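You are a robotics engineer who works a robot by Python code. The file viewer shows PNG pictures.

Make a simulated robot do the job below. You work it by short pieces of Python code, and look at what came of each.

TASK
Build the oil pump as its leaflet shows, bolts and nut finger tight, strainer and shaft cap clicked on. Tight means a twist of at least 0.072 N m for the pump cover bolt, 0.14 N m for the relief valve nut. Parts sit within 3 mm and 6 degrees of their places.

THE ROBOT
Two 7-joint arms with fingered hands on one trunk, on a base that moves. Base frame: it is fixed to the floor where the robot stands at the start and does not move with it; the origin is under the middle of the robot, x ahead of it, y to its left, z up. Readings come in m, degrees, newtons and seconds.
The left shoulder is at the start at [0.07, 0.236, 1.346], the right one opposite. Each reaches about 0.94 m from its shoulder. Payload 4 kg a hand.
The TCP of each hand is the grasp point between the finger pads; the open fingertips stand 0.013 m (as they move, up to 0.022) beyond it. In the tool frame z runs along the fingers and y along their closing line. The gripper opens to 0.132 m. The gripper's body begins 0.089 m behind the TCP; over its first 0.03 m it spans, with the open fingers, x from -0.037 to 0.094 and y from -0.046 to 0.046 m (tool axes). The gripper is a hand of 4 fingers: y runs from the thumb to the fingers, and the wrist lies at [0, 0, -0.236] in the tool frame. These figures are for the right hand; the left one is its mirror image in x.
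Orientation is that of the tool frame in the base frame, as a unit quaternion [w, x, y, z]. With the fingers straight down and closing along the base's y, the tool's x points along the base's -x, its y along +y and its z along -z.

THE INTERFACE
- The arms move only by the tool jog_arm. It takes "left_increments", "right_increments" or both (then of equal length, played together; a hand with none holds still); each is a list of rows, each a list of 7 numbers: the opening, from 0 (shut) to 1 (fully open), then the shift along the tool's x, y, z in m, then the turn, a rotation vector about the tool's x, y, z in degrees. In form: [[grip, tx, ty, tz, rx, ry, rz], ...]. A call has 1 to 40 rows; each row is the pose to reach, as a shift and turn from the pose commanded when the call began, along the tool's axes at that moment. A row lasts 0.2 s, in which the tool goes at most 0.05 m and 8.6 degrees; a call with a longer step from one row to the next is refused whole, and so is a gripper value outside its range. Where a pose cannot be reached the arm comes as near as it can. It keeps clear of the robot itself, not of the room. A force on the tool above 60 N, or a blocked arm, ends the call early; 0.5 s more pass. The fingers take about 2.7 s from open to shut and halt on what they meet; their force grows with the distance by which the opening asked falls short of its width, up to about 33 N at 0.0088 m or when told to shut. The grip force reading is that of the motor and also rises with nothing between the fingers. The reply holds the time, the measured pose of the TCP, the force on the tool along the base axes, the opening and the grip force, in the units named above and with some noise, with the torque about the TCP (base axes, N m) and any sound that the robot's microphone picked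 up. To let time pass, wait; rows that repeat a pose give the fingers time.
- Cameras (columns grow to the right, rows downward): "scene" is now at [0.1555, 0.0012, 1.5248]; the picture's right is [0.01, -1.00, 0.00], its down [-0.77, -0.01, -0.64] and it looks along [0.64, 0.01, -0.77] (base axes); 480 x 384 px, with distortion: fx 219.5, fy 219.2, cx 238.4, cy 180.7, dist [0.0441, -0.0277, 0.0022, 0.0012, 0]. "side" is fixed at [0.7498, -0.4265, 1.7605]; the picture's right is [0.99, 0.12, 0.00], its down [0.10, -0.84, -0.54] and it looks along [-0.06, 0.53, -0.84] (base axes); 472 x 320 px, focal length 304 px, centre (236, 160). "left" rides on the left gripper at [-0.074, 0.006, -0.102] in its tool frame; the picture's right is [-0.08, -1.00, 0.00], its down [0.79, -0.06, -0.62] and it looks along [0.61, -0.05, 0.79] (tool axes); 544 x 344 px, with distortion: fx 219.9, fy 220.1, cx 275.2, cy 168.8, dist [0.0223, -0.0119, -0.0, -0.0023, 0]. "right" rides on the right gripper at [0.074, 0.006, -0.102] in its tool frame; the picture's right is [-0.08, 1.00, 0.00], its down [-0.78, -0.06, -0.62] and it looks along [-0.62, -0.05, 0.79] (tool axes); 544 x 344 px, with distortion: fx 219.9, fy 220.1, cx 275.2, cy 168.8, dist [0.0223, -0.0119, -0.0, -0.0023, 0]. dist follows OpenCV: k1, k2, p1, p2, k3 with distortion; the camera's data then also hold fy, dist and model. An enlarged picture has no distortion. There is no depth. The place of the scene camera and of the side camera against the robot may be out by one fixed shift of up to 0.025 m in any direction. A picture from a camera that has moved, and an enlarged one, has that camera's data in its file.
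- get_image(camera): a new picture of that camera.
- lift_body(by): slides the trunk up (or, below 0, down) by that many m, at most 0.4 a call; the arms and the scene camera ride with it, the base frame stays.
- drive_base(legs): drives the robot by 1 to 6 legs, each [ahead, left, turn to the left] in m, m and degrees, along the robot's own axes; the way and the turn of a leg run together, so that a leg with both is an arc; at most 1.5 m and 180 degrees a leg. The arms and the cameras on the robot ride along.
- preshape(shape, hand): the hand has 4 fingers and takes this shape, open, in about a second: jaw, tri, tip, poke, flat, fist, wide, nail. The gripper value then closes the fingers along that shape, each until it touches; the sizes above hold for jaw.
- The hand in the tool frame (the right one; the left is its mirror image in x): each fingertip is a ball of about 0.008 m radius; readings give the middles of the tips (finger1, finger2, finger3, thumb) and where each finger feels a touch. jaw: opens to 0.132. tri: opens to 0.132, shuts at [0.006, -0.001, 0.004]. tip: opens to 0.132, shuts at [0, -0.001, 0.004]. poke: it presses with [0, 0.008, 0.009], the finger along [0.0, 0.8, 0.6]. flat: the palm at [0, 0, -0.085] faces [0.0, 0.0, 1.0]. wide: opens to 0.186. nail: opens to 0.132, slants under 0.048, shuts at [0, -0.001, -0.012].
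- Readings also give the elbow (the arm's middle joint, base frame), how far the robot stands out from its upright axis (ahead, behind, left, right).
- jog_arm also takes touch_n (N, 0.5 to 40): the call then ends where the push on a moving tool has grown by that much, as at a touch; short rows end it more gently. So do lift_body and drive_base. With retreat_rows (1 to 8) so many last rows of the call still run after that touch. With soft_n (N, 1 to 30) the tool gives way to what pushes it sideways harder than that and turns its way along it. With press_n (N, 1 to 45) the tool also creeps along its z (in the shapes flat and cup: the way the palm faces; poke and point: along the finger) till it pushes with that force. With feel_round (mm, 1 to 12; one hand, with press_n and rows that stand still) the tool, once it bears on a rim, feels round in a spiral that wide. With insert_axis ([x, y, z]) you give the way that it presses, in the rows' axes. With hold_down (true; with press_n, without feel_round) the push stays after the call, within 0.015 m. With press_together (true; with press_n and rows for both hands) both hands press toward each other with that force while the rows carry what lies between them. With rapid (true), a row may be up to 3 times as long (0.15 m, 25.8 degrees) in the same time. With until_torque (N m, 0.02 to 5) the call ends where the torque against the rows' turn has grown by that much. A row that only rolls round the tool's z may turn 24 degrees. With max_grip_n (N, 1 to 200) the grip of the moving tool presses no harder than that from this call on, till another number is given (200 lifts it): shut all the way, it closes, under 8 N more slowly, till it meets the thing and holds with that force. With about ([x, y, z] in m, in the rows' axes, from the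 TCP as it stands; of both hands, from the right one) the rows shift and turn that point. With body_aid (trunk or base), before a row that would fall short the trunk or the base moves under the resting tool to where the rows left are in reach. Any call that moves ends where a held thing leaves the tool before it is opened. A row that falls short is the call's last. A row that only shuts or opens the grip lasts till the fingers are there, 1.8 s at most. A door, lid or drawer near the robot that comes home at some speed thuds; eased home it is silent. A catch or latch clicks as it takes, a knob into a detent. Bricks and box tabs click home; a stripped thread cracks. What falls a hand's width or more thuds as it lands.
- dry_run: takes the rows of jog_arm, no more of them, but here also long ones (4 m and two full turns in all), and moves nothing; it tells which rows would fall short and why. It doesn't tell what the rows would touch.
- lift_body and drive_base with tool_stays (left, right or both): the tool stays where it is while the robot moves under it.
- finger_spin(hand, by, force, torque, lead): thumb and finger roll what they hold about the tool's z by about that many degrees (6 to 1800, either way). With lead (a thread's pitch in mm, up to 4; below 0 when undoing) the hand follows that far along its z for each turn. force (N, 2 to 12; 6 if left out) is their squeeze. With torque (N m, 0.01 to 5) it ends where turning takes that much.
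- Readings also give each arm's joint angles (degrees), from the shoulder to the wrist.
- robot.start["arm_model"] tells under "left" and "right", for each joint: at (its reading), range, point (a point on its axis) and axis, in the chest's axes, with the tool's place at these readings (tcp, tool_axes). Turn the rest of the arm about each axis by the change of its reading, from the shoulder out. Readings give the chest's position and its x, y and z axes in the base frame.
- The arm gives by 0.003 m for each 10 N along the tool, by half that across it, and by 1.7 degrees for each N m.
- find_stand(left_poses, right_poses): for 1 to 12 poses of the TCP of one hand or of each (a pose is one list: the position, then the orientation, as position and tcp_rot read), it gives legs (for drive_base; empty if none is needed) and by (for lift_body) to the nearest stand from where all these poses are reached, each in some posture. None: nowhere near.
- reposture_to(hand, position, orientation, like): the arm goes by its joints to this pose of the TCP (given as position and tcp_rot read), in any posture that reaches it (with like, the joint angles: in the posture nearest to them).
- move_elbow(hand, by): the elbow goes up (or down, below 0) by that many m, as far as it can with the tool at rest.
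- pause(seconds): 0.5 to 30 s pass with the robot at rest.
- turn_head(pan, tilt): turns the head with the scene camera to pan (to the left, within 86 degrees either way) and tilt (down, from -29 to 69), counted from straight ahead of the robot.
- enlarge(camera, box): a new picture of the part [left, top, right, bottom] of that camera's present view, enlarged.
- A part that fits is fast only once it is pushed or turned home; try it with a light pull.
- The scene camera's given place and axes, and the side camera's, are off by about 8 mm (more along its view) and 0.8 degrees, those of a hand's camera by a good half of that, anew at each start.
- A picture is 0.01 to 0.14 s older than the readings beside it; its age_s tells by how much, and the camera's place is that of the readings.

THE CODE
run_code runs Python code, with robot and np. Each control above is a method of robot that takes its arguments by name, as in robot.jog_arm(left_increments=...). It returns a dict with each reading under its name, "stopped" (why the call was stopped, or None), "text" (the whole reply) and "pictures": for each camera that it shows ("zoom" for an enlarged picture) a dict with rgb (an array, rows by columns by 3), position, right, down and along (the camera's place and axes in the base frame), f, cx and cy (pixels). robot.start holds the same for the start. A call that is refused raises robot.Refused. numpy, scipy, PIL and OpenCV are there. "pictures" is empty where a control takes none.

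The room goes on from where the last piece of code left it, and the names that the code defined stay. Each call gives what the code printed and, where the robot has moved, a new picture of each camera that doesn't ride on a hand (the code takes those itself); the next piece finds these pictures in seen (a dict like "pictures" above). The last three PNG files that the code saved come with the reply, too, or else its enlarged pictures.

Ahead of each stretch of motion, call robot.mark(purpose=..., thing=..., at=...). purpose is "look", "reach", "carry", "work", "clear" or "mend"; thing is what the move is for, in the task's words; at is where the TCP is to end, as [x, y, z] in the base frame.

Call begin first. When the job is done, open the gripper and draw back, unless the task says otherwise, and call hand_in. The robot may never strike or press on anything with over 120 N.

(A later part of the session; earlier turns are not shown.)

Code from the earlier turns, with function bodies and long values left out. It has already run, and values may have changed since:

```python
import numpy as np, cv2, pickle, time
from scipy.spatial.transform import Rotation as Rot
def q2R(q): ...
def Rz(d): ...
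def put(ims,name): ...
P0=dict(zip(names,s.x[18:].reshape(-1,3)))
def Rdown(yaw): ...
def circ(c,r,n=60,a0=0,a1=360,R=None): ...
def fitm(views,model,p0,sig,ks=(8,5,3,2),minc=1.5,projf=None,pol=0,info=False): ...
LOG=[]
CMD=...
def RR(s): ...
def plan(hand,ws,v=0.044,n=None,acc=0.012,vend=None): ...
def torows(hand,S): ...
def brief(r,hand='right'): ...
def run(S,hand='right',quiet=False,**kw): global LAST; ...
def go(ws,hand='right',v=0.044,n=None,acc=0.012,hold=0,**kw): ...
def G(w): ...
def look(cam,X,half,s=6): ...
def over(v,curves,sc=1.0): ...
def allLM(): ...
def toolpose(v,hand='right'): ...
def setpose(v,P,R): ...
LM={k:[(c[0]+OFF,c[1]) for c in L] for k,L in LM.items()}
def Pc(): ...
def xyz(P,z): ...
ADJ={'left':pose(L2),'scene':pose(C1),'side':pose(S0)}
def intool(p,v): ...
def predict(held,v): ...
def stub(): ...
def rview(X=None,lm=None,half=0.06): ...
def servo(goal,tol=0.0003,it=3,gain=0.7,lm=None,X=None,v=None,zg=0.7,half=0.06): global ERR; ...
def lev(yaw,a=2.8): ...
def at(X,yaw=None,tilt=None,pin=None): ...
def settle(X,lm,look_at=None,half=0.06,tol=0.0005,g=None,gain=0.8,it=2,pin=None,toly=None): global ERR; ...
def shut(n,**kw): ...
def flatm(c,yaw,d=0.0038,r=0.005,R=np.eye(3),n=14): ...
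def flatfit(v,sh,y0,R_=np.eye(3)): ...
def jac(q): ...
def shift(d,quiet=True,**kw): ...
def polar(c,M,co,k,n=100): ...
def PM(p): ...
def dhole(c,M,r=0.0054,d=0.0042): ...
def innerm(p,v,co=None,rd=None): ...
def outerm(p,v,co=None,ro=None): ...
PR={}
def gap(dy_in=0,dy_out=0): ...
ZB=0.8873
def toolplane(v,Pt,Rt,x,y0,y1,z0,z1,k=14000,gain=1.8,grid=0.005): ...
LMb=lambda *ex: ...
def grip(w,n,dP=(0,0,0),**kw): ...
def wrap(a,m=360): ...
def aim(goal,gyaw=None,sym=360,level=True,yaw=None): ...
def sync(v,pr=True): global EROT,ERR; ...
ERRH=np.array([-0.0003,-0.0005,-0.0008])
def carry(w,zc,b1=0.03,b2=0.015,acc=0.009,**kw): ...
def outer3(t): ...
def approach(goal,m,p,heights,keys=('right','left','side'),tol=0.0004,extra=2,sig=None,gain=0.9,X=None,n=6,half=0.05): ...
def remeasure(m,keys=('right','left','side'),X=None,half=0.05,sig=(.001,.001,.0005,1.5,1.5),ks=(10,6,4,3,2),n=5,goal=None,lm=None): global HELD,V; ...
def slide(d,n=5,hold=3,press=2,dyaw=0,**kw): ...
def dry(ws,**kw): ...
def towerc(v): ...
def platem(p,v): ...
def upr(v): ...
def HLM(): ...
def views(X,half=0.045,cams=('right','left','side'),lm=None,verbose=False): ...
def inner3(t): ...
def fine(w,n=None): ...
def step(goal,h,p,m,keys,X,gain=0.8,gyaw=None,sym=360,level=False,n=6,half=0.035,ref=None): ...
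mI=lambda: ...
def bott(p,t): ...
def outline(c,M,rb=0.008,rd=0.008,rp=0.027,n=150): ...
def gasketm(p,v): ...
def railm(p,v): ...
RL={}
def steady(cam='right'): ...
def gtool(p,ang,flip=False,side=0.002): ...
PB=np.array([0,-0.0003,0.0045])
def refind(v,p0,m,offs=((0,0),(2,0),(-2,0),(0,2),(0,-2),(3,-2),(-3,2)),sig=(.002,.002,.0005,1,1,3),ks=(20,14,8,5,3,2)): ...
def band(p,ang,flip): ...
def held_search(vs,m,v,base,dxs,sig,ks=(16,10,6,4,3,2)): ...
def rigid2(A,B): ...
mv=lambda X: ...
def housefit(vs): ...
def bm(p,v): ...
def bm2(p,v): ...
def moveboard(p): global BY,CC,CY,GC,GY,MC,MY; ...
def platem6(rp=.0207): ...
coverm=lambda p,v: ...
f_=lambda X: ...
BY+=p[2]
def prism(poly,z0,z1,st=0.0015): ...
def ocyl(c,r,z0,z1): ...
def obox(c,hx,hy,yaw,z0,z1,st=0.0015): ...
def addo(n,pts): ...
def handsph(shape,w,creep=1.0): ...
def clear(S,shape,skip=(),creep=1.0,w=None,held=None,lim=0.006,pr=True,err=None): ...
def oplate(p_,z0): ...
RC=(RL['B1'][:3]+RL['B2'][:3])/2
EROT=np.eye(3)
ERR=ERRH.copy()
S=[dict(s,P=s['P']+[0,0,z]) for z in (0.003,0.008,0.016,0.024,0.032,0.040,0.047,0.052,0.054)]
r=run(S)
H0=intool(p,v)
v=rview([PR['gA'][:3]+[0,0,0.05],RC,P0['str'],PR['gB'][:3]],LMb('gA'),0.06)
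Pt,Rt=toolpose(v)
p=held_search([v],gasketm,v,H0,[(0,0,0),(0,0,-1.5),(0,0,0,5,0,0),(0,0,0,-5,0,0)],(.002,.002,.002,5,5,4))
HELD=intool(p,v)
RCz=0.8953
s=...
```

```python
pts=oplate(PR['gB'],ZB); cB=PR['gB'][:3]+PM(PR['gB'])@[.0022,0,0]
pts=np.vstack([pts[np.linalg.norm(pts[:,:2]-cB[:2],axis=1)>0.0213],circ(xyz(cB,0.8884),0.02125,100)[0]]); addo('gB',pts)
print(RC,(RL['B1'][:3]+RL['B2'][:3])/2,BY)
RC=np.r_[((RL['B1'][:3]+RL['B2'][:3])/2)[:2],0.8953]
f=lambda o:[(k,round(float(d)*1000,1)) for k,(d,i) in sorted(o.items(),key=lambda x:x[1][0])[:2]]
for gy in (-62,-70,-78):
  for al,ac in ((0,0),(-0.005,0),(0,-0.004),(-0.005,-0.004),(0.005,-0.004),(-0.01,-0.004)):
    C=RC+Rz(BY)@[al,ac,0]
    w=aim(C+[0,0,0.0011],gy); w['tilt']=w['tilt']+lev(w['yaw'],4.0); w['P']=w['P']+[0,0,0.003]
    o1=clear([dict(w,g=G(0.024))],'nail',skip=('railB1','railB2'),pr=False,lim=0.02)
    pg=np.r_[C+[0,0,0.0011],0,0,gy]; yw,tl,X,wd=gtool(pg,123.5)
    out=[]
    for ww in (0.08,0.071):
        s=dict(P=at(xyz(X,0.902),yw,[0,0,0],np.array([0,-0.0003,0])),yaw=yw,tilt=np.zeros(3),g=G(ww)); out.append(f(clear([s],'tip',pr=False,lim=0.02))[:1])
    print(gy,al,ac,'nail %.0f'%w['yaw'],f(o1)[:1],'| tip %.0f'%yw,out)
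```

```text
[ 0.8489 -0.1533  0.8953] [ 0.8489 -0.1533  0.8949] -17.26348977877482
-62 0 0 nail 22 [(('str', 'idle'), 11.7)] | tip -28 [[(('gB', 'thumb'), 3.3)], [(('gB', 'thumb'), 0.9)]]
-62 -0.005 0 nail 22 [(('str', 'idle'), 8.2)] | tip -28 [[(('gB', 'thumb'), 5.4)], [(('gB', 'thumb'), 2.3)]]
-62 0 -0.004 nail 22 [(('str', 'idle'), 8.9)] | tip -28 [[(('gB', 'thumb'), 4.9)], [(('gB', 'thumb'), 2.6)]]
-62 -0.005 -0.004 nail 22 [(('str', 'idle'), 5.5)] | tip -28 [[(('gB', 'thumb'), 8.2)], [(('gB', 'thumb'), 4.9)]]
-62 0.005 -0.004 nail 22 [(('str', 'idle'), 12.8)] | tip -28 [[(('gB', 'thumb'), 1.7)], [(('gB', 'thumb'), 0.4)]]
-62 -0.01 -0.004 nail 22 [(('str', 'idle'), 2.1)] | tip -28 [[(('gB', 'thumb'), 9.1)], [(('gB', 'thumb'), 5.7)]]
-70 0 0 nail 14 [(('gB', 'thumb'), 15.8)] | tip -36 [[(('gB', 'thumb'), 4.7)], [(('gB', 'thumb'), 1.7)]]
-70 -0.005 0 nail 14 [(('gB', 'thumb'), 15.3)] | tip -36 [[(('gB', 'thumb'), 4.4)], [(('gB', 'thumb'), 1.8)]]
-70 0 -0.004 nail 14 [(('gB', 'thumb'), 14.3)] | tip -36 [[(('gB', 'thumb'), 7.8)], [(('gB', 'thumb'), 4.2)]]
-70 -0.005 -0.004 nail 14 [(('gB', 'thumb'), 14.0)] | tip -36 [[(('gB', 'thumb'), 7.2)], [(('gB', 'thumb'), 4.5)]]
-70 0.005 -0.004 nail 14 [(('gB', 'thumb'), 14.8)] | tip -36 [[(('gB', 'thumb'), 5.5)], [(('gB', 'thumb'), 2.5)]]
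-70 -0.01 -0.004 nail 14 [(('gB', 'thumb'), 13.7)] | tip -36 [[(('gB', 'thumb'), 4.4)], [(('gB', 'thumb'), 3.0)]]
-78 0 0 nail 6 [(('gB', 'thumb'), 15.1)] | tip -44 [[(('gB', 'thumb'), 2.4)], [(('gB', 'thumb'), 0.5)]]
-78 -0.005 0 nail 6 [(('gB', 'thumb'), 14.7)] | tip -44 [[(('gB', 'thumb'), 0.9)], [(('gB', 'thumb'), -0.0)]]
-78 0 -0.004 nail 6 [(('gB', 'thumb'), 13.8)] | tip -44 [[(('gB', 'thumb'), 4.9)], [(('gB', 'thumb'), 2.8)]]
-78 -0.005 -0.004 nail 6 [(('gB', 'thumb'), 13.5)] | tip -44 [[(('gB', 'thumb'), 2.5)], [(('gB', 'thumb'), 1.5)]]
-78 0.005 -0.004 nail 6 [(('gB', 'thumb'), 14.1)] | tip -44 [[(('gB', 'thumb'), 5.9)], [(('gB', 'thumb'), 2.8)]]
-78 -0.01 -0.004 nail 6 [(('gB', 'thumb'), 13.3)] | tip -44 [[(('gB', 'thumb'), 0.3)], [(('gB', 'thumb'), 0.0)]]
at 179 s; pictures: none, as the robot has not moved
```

```python
C=RC+Rz(BY)@[-0.002,-0.004,0]; gy=-69
w=aim(C+[0,0,0.0011],gy); y_=w['yaw']; t_=w['tilt']+lev(y_,4.2)
# keep the gasket centre in place under the tilt
Rn=RR(dict(yaw=y_,tilt=t_)); Pn=C+[0,0,0.0011+0.0012]-Rn@HELD[0]-ERRH
print(y_,t_,Pn)
ws=[dict(P=Pc()*0.6+xyz(Pn,Pc()[2])*0.4+[0,0,0.006],yaw=CMD['right']['yaw']*0.55+y_*0.45,tilt=lev(45,3),b=0.03),dict(P=xyz(Pn,0.935),yaw=y_,tilt=t_,b=0.02),dict(P=Pn+[0,0,0.008])]
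S=plan('right',ws,acc=0.007,v=0.036)
hp=(gasketm(np.zeros(6),None)[0]@HELD[1].T+HELD[0])[::4]
o=clear(S,'nail',w=0.011,held=hp,lim=0.012)
assert min(d for (a,b),(d,i) in o.items() if not a.startswith('rail') and a!='gB')>0.005 if any(not a.startswith('rail') and a!='gB' for a,b in o) else True
r=run(S); print(np.round(np.array(r['right_fingertips'])*1000,1))
steady()
v=rview([C,P0['str'],PR['gB'][:3],PR['cover'][:3]],LMb(),0.06); sync(v); print(v['q'])
p=held_search([v],gasketm,v,HELD,[(0,0,0),(0,0,0,3,0,0),(0,0,0,-3,0,0)],(.002,.002,.002,5,5,4)); HELD=intool(p,v); print(HELD[0]*1000,(p[:3]-C)*1000)
put([over(v,[gasketm(p,v)]+LMb(),0.45)],'a.png')
```

```text
15.125960840015608 [ 4.4512  1.6502 -0.    ] [ 0.8384 -0.128   0.8968]
clearance: railB2/held 8.6 @12.0, railB1/held 10.3 @12.0, railB1/thumb 10.3 @12.0 | rows 12
t182.2 right pos [ 0.8369 -0.1266  0.906 ] d [-1.5  1.4  1.2] yaw 15.1 tilt [4.3 1.7] F [0.6, -0.7, -0.2] T [-0.03, 0.0, 0.0] w 0.0105 gf 4.6 q [  89   47 -110   65  -70   12    4]  
   | right_touch: [-, [-0.0049, 0.0077, -0.0037], -, [-0.0034, -0.009, -0.0046]]
   | right joints allow a turn about the tool's z of: [170.0, -190.0]
[[ 23.2  86.9  -0.2]
 [ -0.6  12.  -11. ]
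 [-23.8  91.3  -2.8]
 [  0.1 -16.9 -13.3]]
tool [ 0.8366 -0.1266  0.9046] ERR [-1.85  1.33 -0.16] [-0.1  -0.02 -0.05]
[(0.48, 0.19)]
found [  0.8443  -0.1548   0.9067   4.7069   1.849  -69.1931] [(0.62, 0.15)]
[ -0.1128 -28.9498  -4.4108] [-1.4949  1.7804 11.3922]
at 182 s; pictures: scene, side, a.png
```

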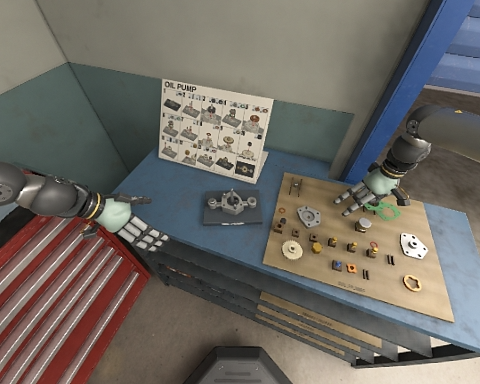

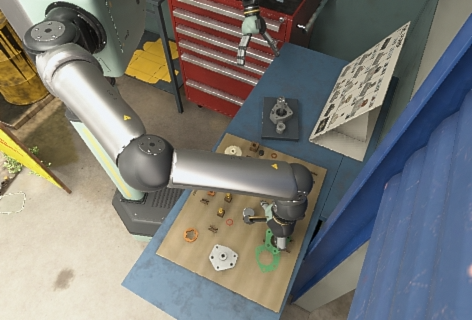

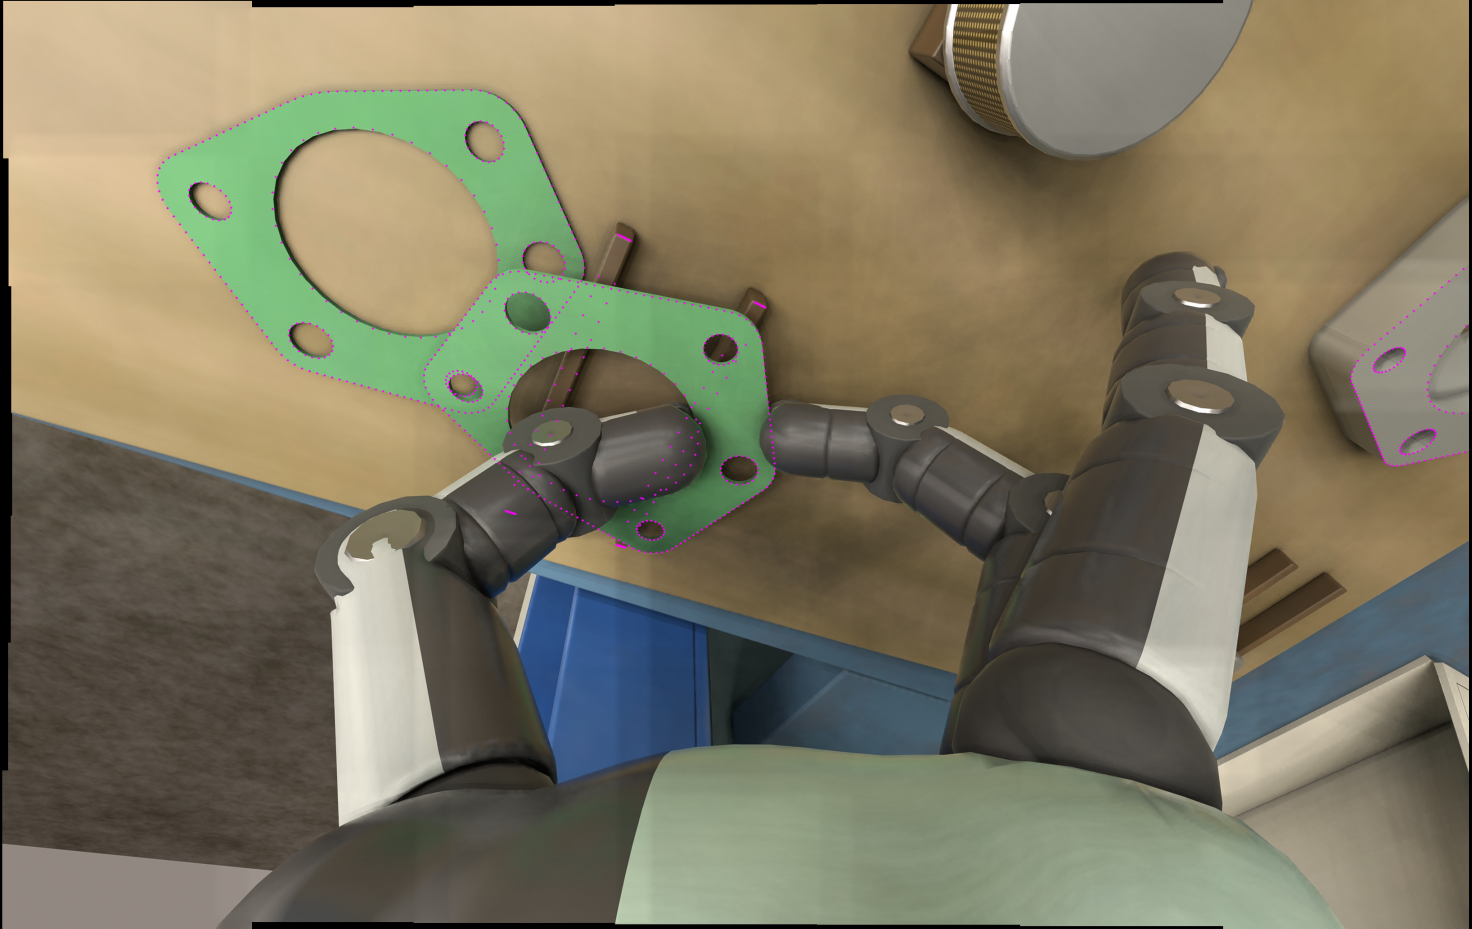

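```python
w=aim(C+[0,0,0.0011],gy); y_=w['yaw']; t_=w['tilt']+lev(y_,2.4)
Rn=RR(dict(yaw=y_,tilt=t_)); Pn=C+[0,0,0.0011+0.0012]-EROT@Rn@HELD[0]-(ERR*0.6+ERRH*0.4)
print((Pn-Pc())*1000,t_)
r=go(dict(P=Pn,yaw=y_,tilt=t_),acc=0.002,v=0.003,touch_n=2)
steady()
v=rview([C,P0['str'],PR['gB'][:3],PR['cover'][:3]],LMb(),0.06); sync(v); print(v['q'])
p=held_search([v],gasketm,v,HELD,[(0,0,0),(0,0,0,3,0,0),(0,0,0,-3,0,0)],(.002,.002,.002,5,5,4)); HELD=intool(p,v); print(HELD[0]*1000,(p[:3]-C)*1000)
stub()
```

```text
[  0.8416  -1.1871 -10.1721] [2.0596 0.4346 0.004 ]
t183.5 right pos [ 0.8382 -0.1278  0.8948] d [-1.   1.3  0.2] yaw 15.1 tilt [2.3 0.8] F [-0.4, 1.0, 0.8] T [0.01, 0.0, 0.0] w 0.0106 gf 5.3 q [  88   47 -110   66  -69    9    6]  
   | right_touch: [-, [-0.0049, 0.0072, -0.0034], -, [-0.0031, -0.0099, -0.0041]]
   | right joints allow a turn about the tool's z of: [170.0, -190.0]
tool [ 0.8376 -0.1279  0.8933] ERR [-1.6   1.27 -1.29] [ 0.19  0.12 -0.19]
[(0.47, 0.19)]
found [  0.8453  -0.1558   0.897    1.647    0.0514 -69.1259] [(0.63, 0.17)]
[ -0.1271 -28.815   -4.8502] [-0.4432  0.7536  1.7064]
at 184 s; pictures: scene, side, a.png
```

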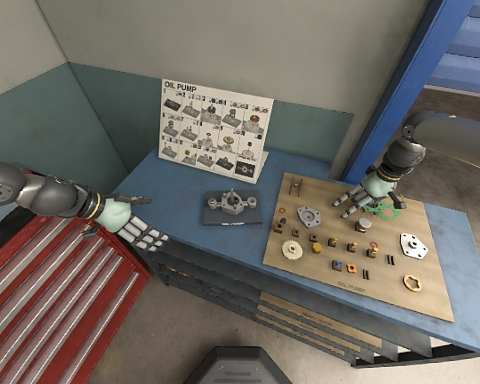

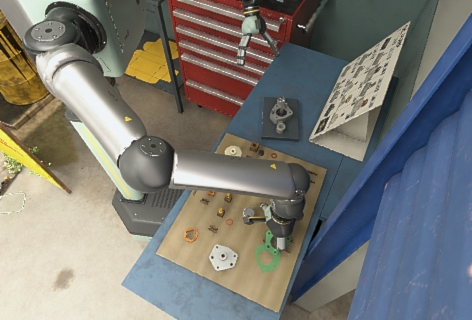

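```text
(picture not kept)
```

```python
r=run([dict(CMD['right'],g=G(0.023))],quiet=True); print(r['right_grip_width'],r['right_grip_force'])
pg=np.r_[p[:2],0.8964,0,0,p[5]]; yw,tl,X,wd=gtool(pg,123.5); print(yw,X,wd)
ERR=ERR*0.5+ERRH*0.5
Ph=at(xyz(X,0.916),yw,[0,0,0],np.array([0,-0.0003,0]))
addo('gA',oplate(pg,0.8953))
ws=[dict(P=Pc()+[0,0,0.02],b=0.008),dict(P=xyz(Ph*0.6+Pc()*0.4,0.926),yaw=yw*0.7+CMD['right']['yaw']*0.3,tilt=[0,0,0],g=G(0.07),b=0.015),dict(P=Ph,yaw=yw,g=G(0.083))]
S=plan('right',ws,acc=0.006,v=0.03); clear(S,'nail',creep=0.0,lim=0.008)
robot.mark(purpose='reach',thing='gasket',at=[float(x) for x in xyz(Ph,0.902)])
r=run(S+[S[-1]]*2); print(np.round(np.array(r['right_fingertips'])*1000,1))
steady()
v=rview([C,PR['gB'][:3],P0['str']],LMb(),0.06); sync(v); print(v['q'])
p=refind(v,pg,gasketm,sig=(.002,.002,.0003,0.5,0.5,3))
put([over(v,[gasketm(p,v)]+LMb(),0.45)],'a.png')
```

```text
0.022 0.0
-35.625915939147674 [ 0.8464 -0.1577  0.8964] 0.07315543854133741
clearance: gA/thumb -0.5 @0.2, railB2/thumb 4.8 @0.2, railB1/thumb 5.6 @0.2, gA/finger 6.4 @0.2 | rows 12
t188.2 right pos [ 0.8477 -0.1546  0.917 ] d [ 0.2  3.3 -0. ] yaw -35.7 tilt [0.1 0.1] F [0.2, 0.2, 0.1] T [0.0, 0.02, 0.02] w 0.0842 gf 0.2 q [  89   48 -107   63  -73    8   52]  
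   | left_mean force: [0.15, 0.13, -0.03]
   | right_mean force: [-0.03, 0.18, 0.07]
   | right joints allow a turn about the tool's z of: [120.0, -240.0]
[[ 22.8 102.1 -12.3]
 [  0.8  48.9   4.6]
 [-22.8 102.1 -12.1]
 [  0.  -51.9   4.1]]
tool [ 0.8468 -0.1558  0.9163] ERR [-0.79  2.11 -0.7 ] [ 0.08  0.18 -0.1 ]
[(0.51, 0.29)]
found [  0.8456  -0.1557   0.8966   0.1057   0.1538 -68.4933] [(0.66, 0.15)]
at 188 s; pictures: scene, side, a.png
```

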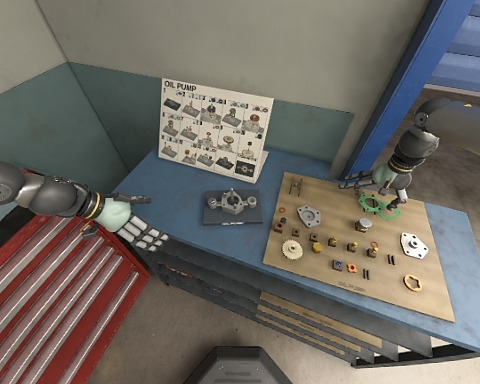

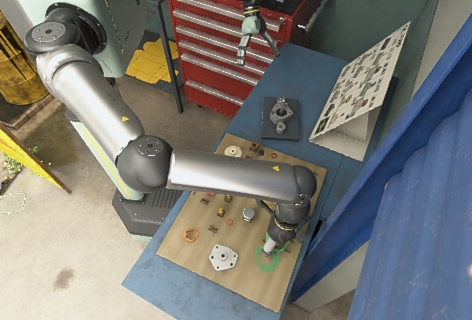

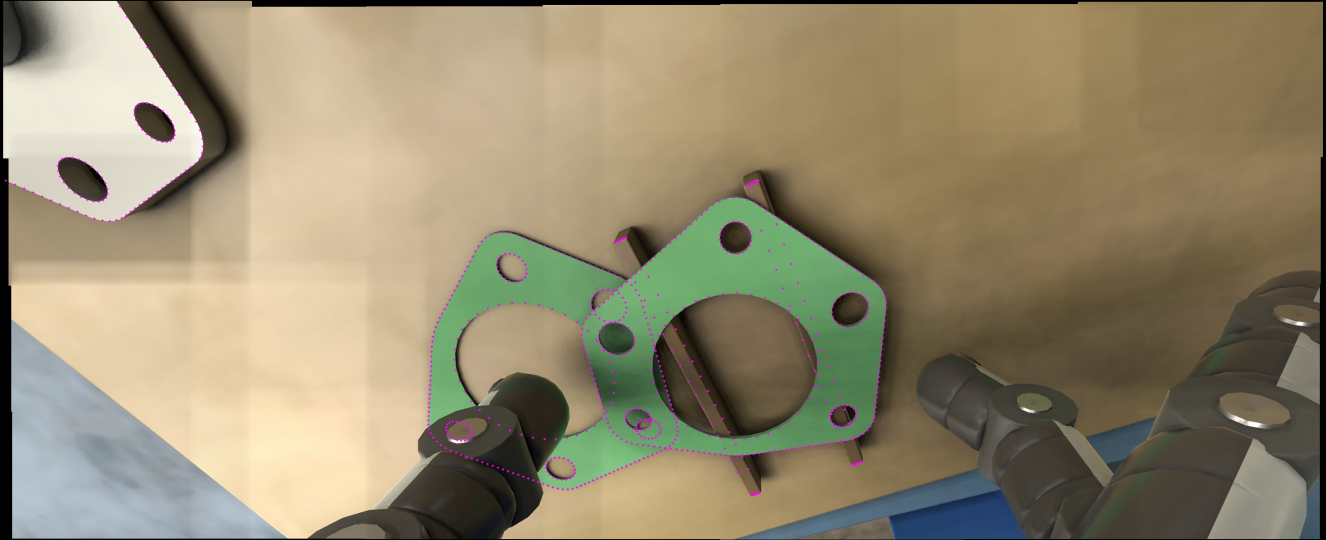

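```python
pg=p.copy(); yw,tl,X,wd=gtool(np.r_[pg[:3],0,0,pg[5]],123.5)
Pg=at(xyz(X,0.9026),yw,[0,0,0],np.array([0,-0.0006,0])); print((Pg-Pc())*1000,yw)
r=go(dict(P=Pg,yaw=yw,g=G(0.080)),acc=0.002,v=0.004,touch_n=2)
print(np.round(np.array(r['right_fingertips'])*1000,1))
steady()
v=rview([C,PR['gB'][:3],P0['str']],LMb(),0.06); sync(v); print(v['q'])
p=refind(v,pg,gasketm,sig=(.002,.002,.0003,0.5,0.5,3),offs=((0,0),))
Pt,Rt=toolpose(v); yw,tl,X,wd=gtool(np.r_[p[:3],0,0,p[5]],123.5); print('pinch middle in tool',(X-Pt)@Rt*1000)
put([toolplane(v,Pt,Rt,0,-0.065,0.065,-0.02,0.025,k=10000)],'a.png')
```

```text
[  0.2839  -1.3075 -13.7425] -34.99333025430687
t189.8 right pos [ 0.8479 -0.1557  0.9035] d [0.1 3.5 0.2] yaw -35.3 tilt [0.  0.1] F [-0.2, 0.6, 0.4] T [0.01, -0.01, -0.03] w 0.0808 gf 0.1 q [  87   47 -107   61  -72    8   51]  
   | right joints allow a turn about the tool's z of: [130.0, -240.0]
[[ 22.5  98.8  -9.1]
 [ -0.5  47.6   4.6]
 [-22.4 101.5 -11.8]
 [ -0.1 -48.9   3.8]]
tool [ 0.8468 -0.1571  0.9028] ERR [-0.99  2.06 -0.48] [ 0.08  0.21 -0.24]
[(0.46, 0.22)]
found [  0.8456  -0.1556   0.8966   0.1346   0.1999 -68.4848] [(0.66, 0.13)]
pinch middle in tool [-0.129  -0.4427  6.2113]
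at 190 s; pictures: scene, side, a.png
```

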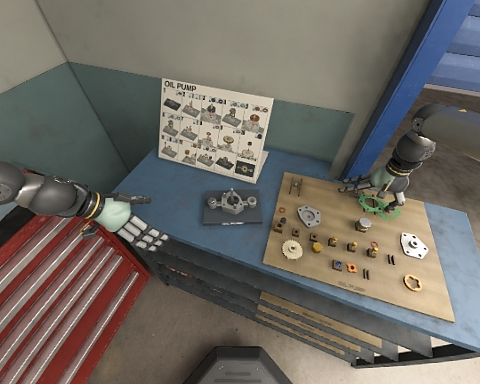

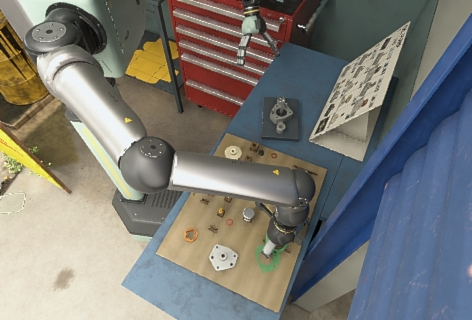

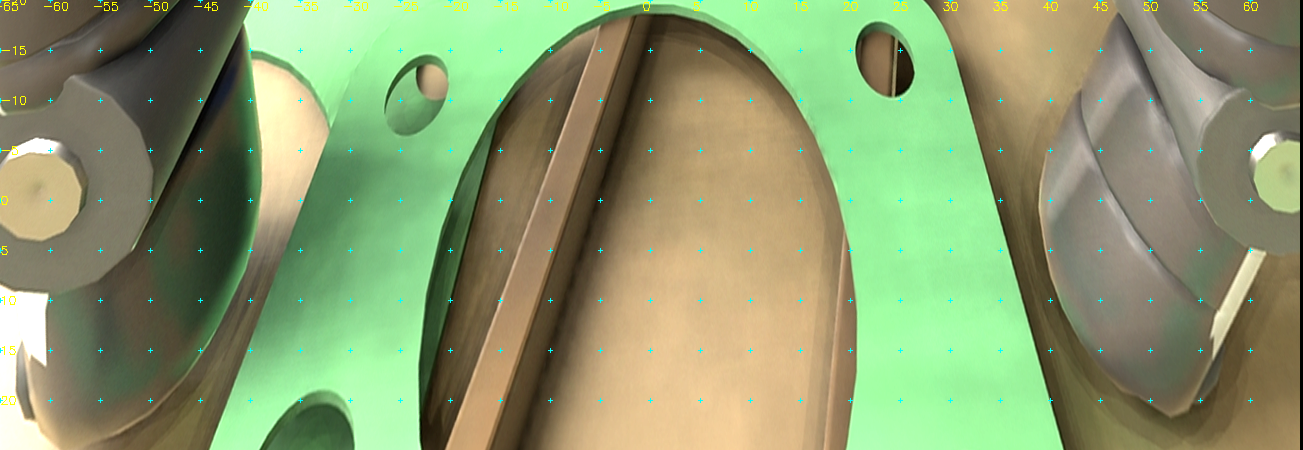

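```python
s=CMD['right']; P=s['P']
S=[dict(s,P=P-[0,0,0.001],g=G(0.077)),dict(s,P=P-[0,0,0.0018],g=G(0.073)),dict(s,P=P-[0,0,0.0022],g=G(0.069)),dict(s,P=P-[0,0,0.0022],g=G(0.066)),dict(s,P=P-[0,0,0.0022],g=G(0.066))]
r=run(S,max_grip_n=5)
print(np.round(np.array(r['right_fingertips'])*1000,1))
steady()
v=rview([C,PR['gB'][:3],P0['str']],LMb(),0.06); sync(v); print(v['q'])
p=refind(v,p,gasketm,sig=(.002,.002,.001,2,2,3),offs=((0,0),))
Pt,Rt=toolpose(v); yw,tl,X,wd=gtool(p,123.5); print('pinch middle in tool',(X-Pt)@Rt*1000); HELD=intool(p,v)
put([toolplane(v,Pt,Rt,0,-0.065,0.065,-0.02,0.025,k=10000)],'a.png')
```

```text
t191.6 right pos [ 0.8469 -0.1582  0.9011] d [-0.9  1.  -0. ] yaw -35.3 tilt [-0.1  0.1] F [-0.8, 0.5, 2.0] T [-0.07, 0.08, -0.03] w 0.0709 gf 4.6 q [  87   47 -108   61  -72    8   51]  
   | left_mean force: [-0.17, 0.18, -0.05]
   | right_mean force: [0.1, 0.6, 1.89]
   | right_touch: [-, [0.0001, 0.0338, 0.0016], -, [0.0, -0.0447, 0.0086]]
   | right joints allow a turn about the tool's z of: [130.0, -240.0]
[[ 22.9  85.   -0.1]
 [  0.8  40.7   3.1]
 [-22.9  88.3   1. ]
 [ -0.6 -45.8   4.2]]
tool [ 0.8465 -0.158   0.9007] ERR [-1.33  1.22 -0.42] [-0.01  0.3  -0.25]
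[(0.46, 0.31)]
found [  0.8436  -0.1578   0.8974   3.7662  -0.9909 -68.8033] [(0.6, 0.18)]
pinch middle in tool [ 0.408  -2.4543  3.4182]
at 192 s; pictures: scene, side, a.png
```

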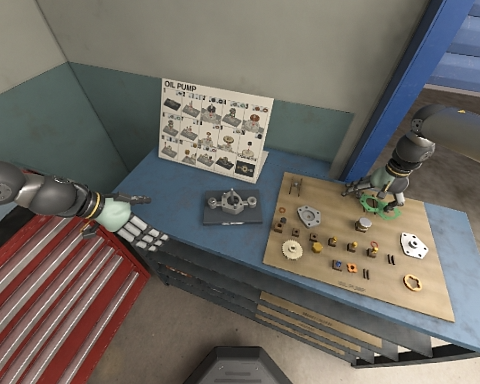

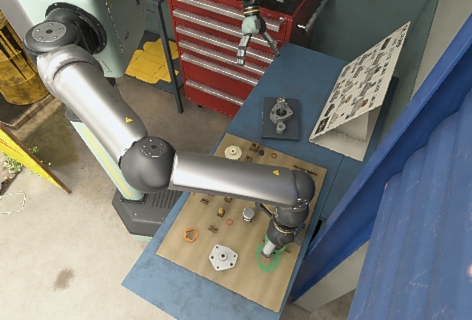

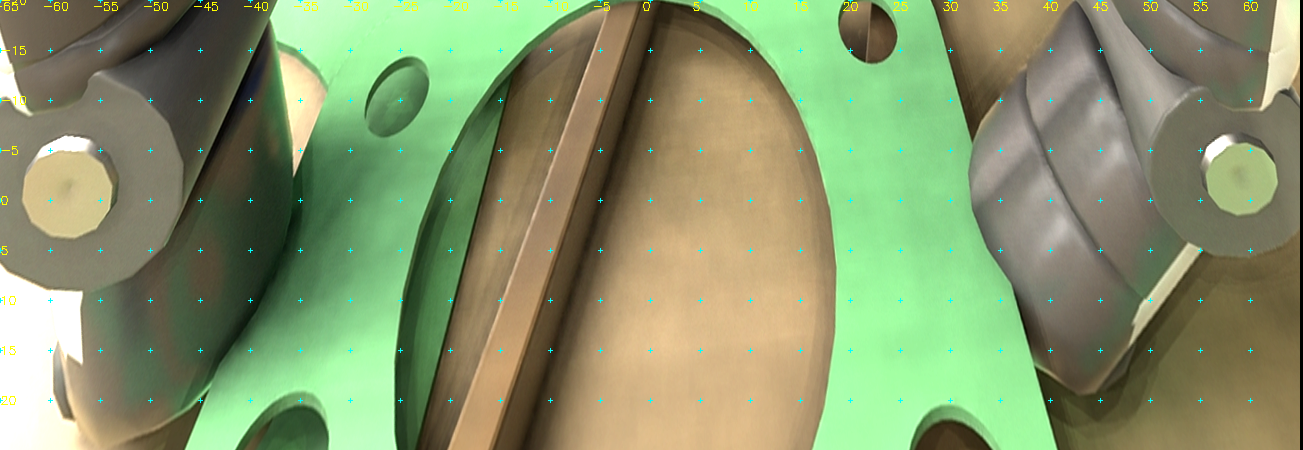

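```python
robot.mark(purpose='carry',thing='gasket',at=[0.8325,0.3073,0.930])
s=CMD['right']; S=[dict(s,P=s['P']+[0,0,z]) for z in (0.002,0.006,0.013,0.022,0.031,0.038,0.042)]
r=run(S); print(np.round(np.array(r['right_fingertips'])*1000,1))
steady()
v=rview([C+[0,0,0.04],PR['gB'][:3],P0['str'],PR['cover'][:3]],LMb(),0.06); sync(v); print(v['q'])
Pt,Rt=toolpose(v)
p=held_search([v],gasketm,v,HELD,[(0,0,0),(0,2,0),(0,0,0,3,0,0),(0,0,0,-3,0,0),(0,2,0,0,5,0),(0,2,0,0,-5,0)],(.002,.002,.002,5,5,4)); HELD=intool(p,v); print(HELD[0]*1000)
yw,tl,X,wd=gtool(p,123.5); print('pinch middle in tool',(X-Pt)@Rt*1000)
put([over(v,[gasketm(p,v)]+LMb(),0.45)],'a.png')
```

```text
t192.7 right pos [ 0.8479 -0.1577  0.9068] d [  0.1   1.5 -36.3] yaw -35.3 tilt [0.1 0.2] F [0.1, -0.8, -0.4] T [0.0, 0.01, -0.02] w 0.068 gf 5.5 q [  87   47 -107   62  -72    7   51] STOP: stopped in row 4 (right hand): the held thing left the tool; the commanded pose is now the measured one
   | right_touch: [-, -, -, [-0.0038, -0.0426, 0.0131]]
   | right joints allow a turn about the tool's z of: [130.0, -240.0]
   | stopped in row 4 (right hand): the held thing left the tool; the commanded pose is now the measured one
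[[ 23.3  94.5  -6.1]
 [ -0.6  33.1   1.3]
 [-22.4  98.1  -7.3]
 [  0.4 -39.4   3.4]]
tool [ 0.8462 -0.1593  0.9052] ERR [ -1.65  -0.08 -37.9 ] [-0.09  0.1  -0.34]
[(0.29, 0.29)]
found [  0.8432  -0.1601   0.901    5.1455  -4.0563 -66.9599] [(0.11, 0.5)]
[ 1.9626 -2.3838  4.2446]
pinch middle in tool [-0.0666 -3.231   4.3308]
at 193 s; pictures: scene, side, a.png
```

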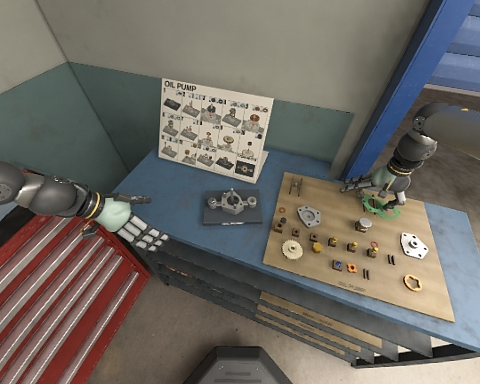

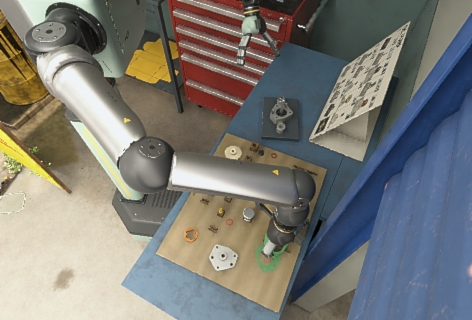

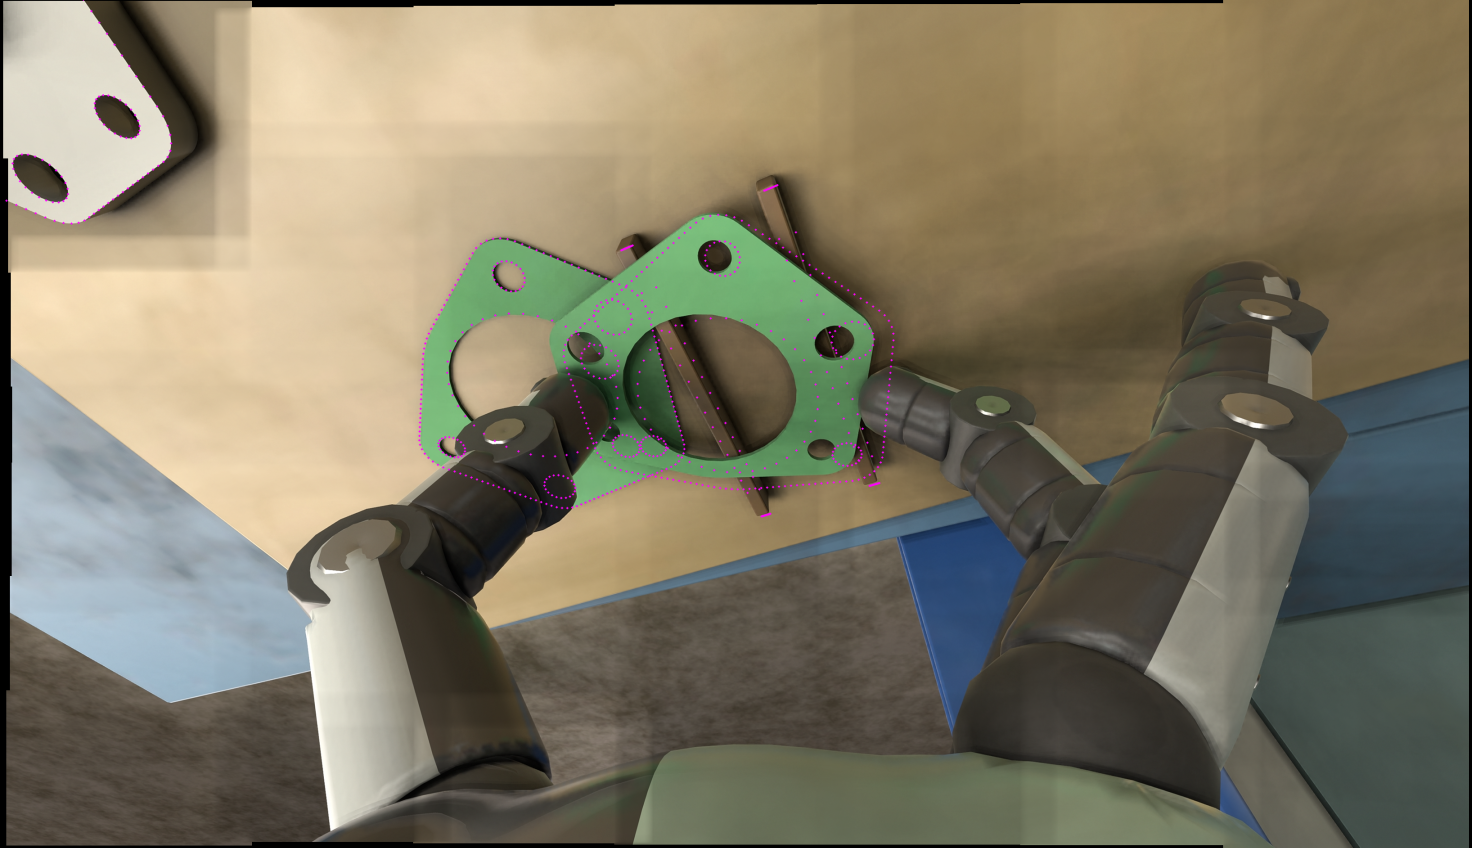

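```python
CMD['right']['P']=Pt-ERRH; sync(v)
best=[]
for t in (0,8,14):
  for d in (-0.003,-0.006,-0.009):
    y=Rz(54.7)@[1,0,0]; p0=np.r_[np.array([0.8436,-0.1578,0.8975])+y*d,t*np.cos(np.radians(-25)),t*np.sin(np.radians(-25)),-68.8]
    p_,q=fitm([v],gasketm,p0,(.003,.003,.002,6,6,4),ks=(24,16,10,6,4,3,2)); best.append((q[0][0],p_))
best.sort(key=lambda x:-x[0]); print(best[0],best[1][0]); p=best[0][1]
print('rail axes',(p[:3]-RC)@Rz(BY)*1000); yw,tl,X,wd=gtool(p,123.5); M=PM(p); n=M@Rz(123.5)@[1,0,0]
print('edges in tool',(X+n*wd/2-Pt)@Rt*1000,(X-n*wd/2-Pt)@Rt*1000)
vs=look('side',[C],0.07); setpose(vs,*ADJ['side'])
put([over(v,[gasketm(p,v)],0.45)],'a.png'); put([toolplane(v,Pt,Rt,0,-0.065,0.065,-0.02,0.025,k=10000)],'b.png')
```

```text
tool [ 0.8462 -0.1593  0.9052] ERR [-0.3 -0.5 -0.8] [-0.09  0.1  -0.34]
(0.56, array([  0.8411,  -0.1638,   0.8966,   5.211 ,  -1.5708, -71.6017])) 0.55
rail axes [ -4.3663 -12.2705   1.3319]
edges in tool [-2.2018 28.7601  5.4282] [  1.423  -44.0047  12.0518]
at 193 s; pictures: a.png, b.png
```

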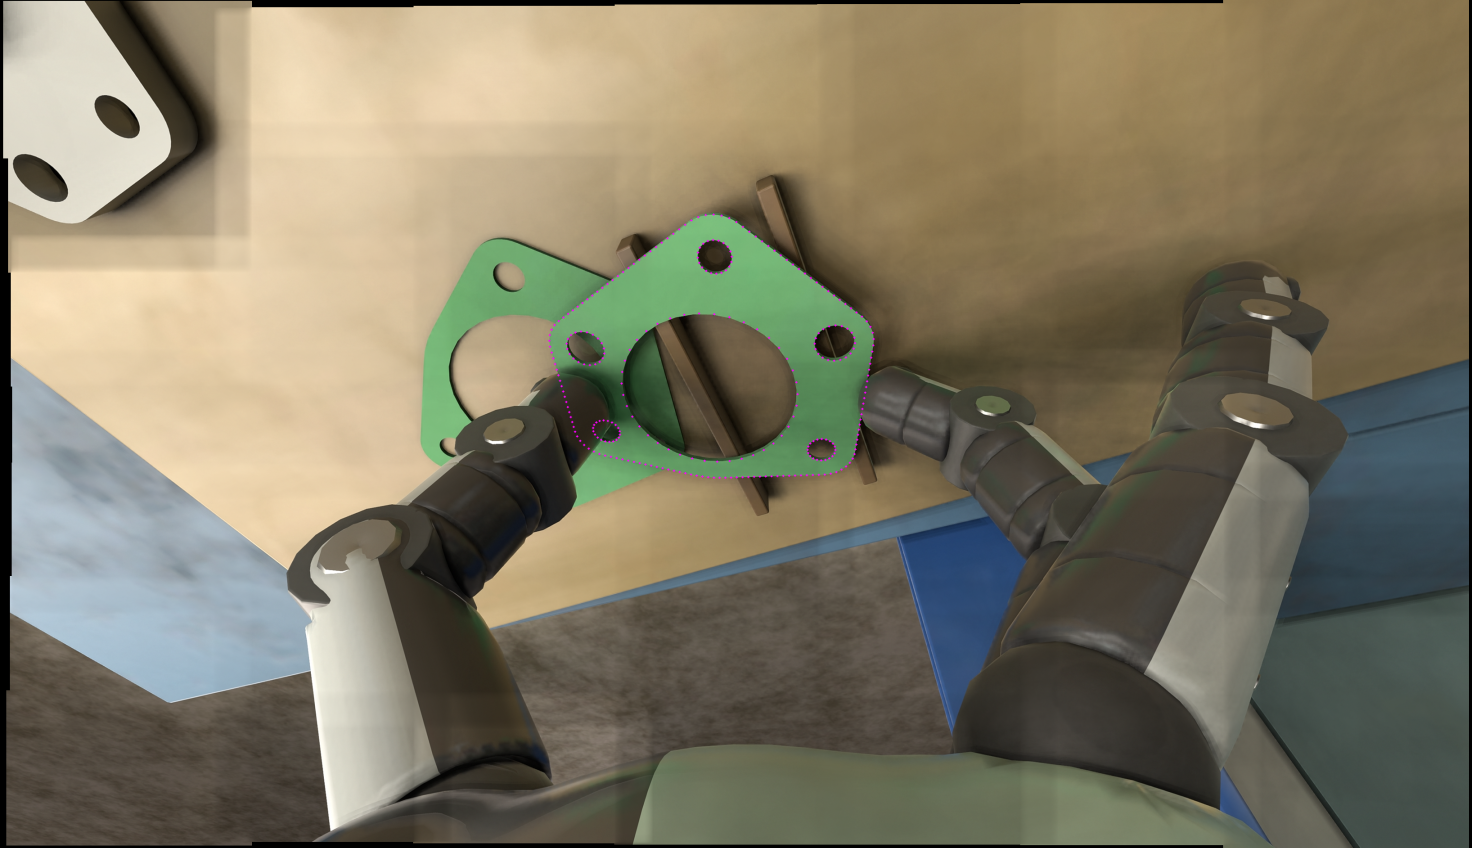

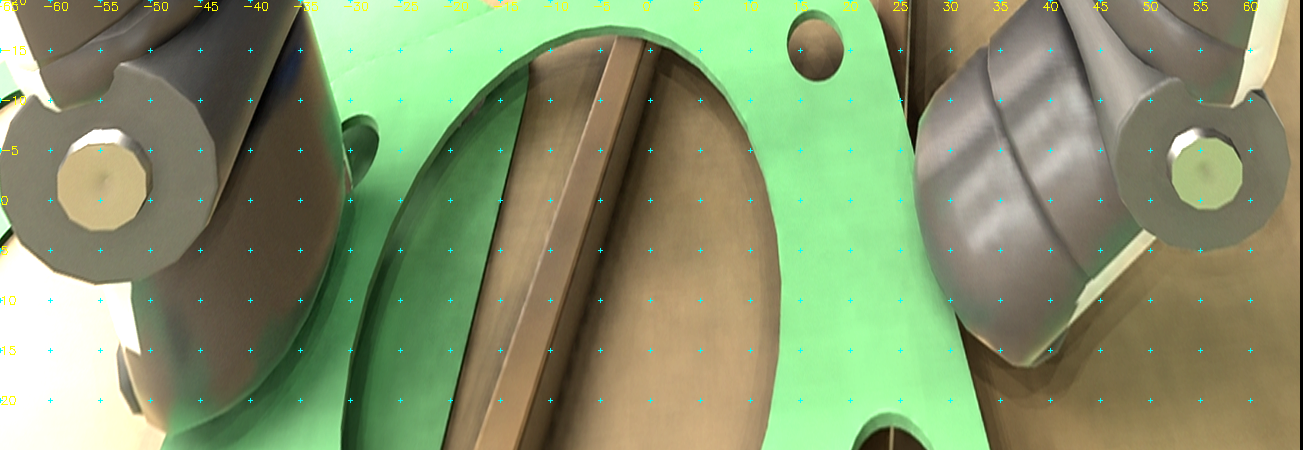

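```python
robot.mark(purpose='mend',thing='gasket',at=[0.842,-0.166,0.902])
s=CMD['right']; y=RR(s)[:,1]
S=[dict(s,P=s['P']+[0,0,0.003]+y*0.001),dict(s,P=s['P']+[0,0,0.008]+y*0.001),dict(s,P=s['P']+[0,0,0.012]-y*0.002),dict(s,P=s['P']+[0,0,0.014]-y*0.005)]
r=run(S,quiet=True)
r=robot.preshape(shape='tip',hand='right'); CMD['right']['g']=1.0; LAST=r; brief(r)
steady()
v=rview([C,PR['gB'][:3],P0['str'],PR['cover'][:3]],LMb(),0.06); sync(v); print(v['q'])
p=refind(v,np.r_[p[:2],0.8964,0,0,p[5]],gasketm,sig=(.002,.002,.001,3,3,3)); print('rail axes',(p[:3]-RC)@Rz(BY)*1000)
put([over(v,[gasketm(p,v)]+LMb(),0.45)],'a.png')
```

```text
t193.8 right pos [ 0.8474 -0.1564  0.9129] d [ 3.8  6.5 -7.1] yaw -35.3 tilt [0.1 0.2] F [-0.4, -0.3, -0.6] T [-0.01, 0.02, -0.02] w 0.0658 gf 0.0 q [  88   48 -107   62  -73    7   51] STOP: stopped in row 3 (right hand): the held thing left the tool; the commanded pose is now the measured one
   | right joints allow a turn about the tool's z of: [130.0, -240.0]
   | stopped in row 3 (right hand): the held thing left the tool; the commanded pose is now the measured one
t194.7 right pos [ 0.8472 -0.1565  0.9132] d [ 3.6  6.4 -6.8] yaw -35.3 tilt [0.  0.1] F [0.5, -0.6, 0.1] T [-0.01, -0.01, -0.03] w 0.1306 gf 0.1 q [  88   48 -107   62  -73    7   51]  
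tool [ 0.8463 -0.1582  0.9106] ERR [ 2.66  4.67 -9.42] [-0.09  0.05 -0.32]
[(0.33, 0.28)]
found [  0.8418  -0.1621   0.896   -0.0234   0.054  -70.9255] [(0.66, 0.16)]
rail axes [ -4.1961 -10.4216   0.6692]
at 195 s; pictures: scene, side, a.png
```

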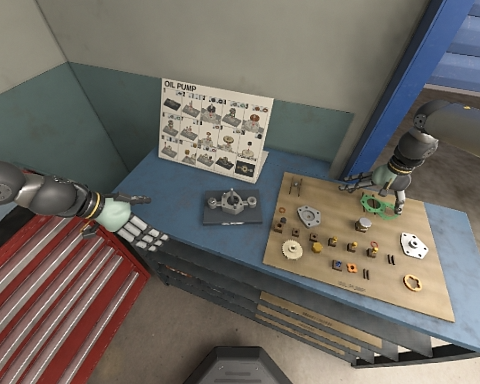

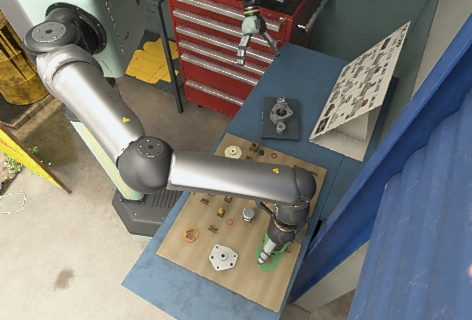

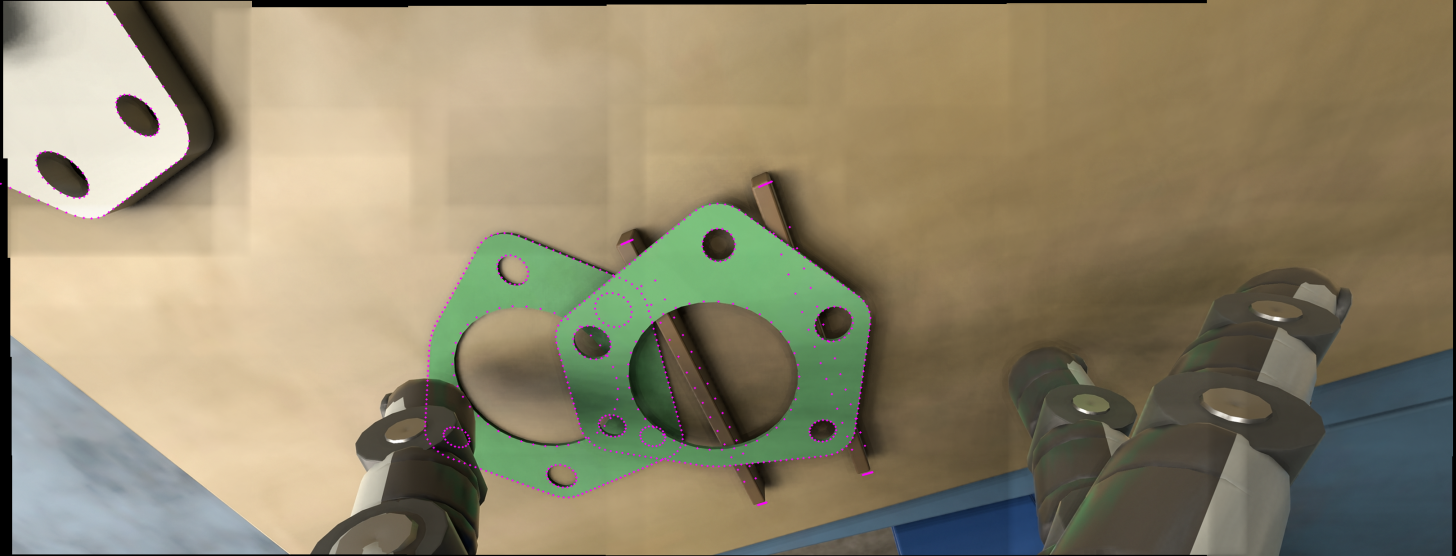

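```python
def run(S,hand='right',quiet=False,**kw):
    global LAST
    r=robot.jog_arm(**{hand+'_increments':torows(hand,S)},**kw); LAST=r
    CMD[hand]=dict(S[-1]); CMD[hand]['P']=np.array(S[-1]['P'],float)
    if r['stopped'] and 'commanded pose is now' in r['stopped']:
        R=q2R(r[hand+'_tcp_rot']); y0=S[-1]['yaw']; yw=y0+wrap(np.degrees(np.arctan2(-R[1,0],-R[0,0]))-y0)
        CMD[hand].update(P=np.array(r[hand+'_position']),yaw=float(yw),tilt=np.degrees(Rot.from_matrix(R@Rdown(yw).T).as_rotvec()))
    LOG.append((hand,dict(CMD[hand]),r))
    if not quiet or r['stopped']: brief(r,hand)
    return r
def tips(r=None): print('tips',np.round(np.array((r or LAST)['right_fingertips'])[:,1:]*1000,1).tolist())
CMD['right'].update(P=np.array([0.8474,-0.1564,0.9129]),yaw=-35.3); sync(v)
Pt,Rt=toolpose(v)
pg=np.r_[p[:3],0,0,p[5]]; yw,tl,X,wd=gtool(pg,123.5); y=Rdown(yw)[:,1]
Pg=at(X+y*0.001+[0,0,0.0062],yw,[0,0,0],np.array([0,-0.0006,0])); print((Pg-Pc())*1000,yw)
s=CMD['right']; P0_=Pc(); S=[]
for f_,g_ in zip((0.15,0.5,0.85,1,1),(0.12,0.108,0.097,0.088,0.083)):
    S.append(dict(P=xyz(P0_+(Pg-P0_)*f_,P0_[2]),yaw=s['yaw']+(yw-s['yaw'])*f_,tilt=np.zeros(3),g=G(g_)))
for f_ in (0.15,0.45,0.75,0.93,1): S.append(dict(S[4],P=xyz(Pg,P0_[2]+(Pg[2]-P0_[2])*f_)))
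r=run(S,touch_n=2); tips()
steady()
v=rview([C,PR['gB'][:3],P0['str'],PR['cover'][:3]],LMb(),0.06); sync(v); print(v['q'])
p=refind(v,pg,gasketm,sig=(.002,.002,.001,1,1,3),offs=((0,0),))
Pt,Rt=toolpose(v); yw,tl,X,wd=gtool(p,123.5); print('pinch middle in tool',(X-Pt)@Rt*1000)
put([toolplane(v,Pt,Rt,0,-0.065,0.065,-0.02,0.025,k=10000)],'a.png')
```

```text
tool [ 0.8463 -0.1582  0.9106] ERR [-1.13 -1.78 -2.32] [-0.09  0.05 -0.01]
[-2.4911 -4.542  -8.4147] -37.42554612817947
t197.7 right pos [ 0.8435 -0.1627  0.905 ] d [-1.4 -1.8  0.5] yaw -37.2 tilt [0.1 0.2] F [0.9, 0.3, 0.0] T [0.0, -0.01, 0.01] w 0.0835 gf 0.1 q [  87   48 -106   62  -72    7   52]  
   | right joints allow a turn about the tool's z of: [120.0, -240.0]
tips [[103.0, -12.2], [49.4, 5.0], [101.1, -11.4], [-51.7, 4.0]]
tool [ 0.8428 -0.1636  0.9022] ERR [-2.12 -2.69 -2.25] [-0.07  0.18  0.32]
[(0.32, 0.34)]
found [  0.8418  -0.162    0.896   -0.0199   0.079  -70.9168] [(0.66, 0.17)]
pinch middle in tool [-0.2487 -0.2524  6.2598]
at 198 s; pictures: scene, side, a.png
```

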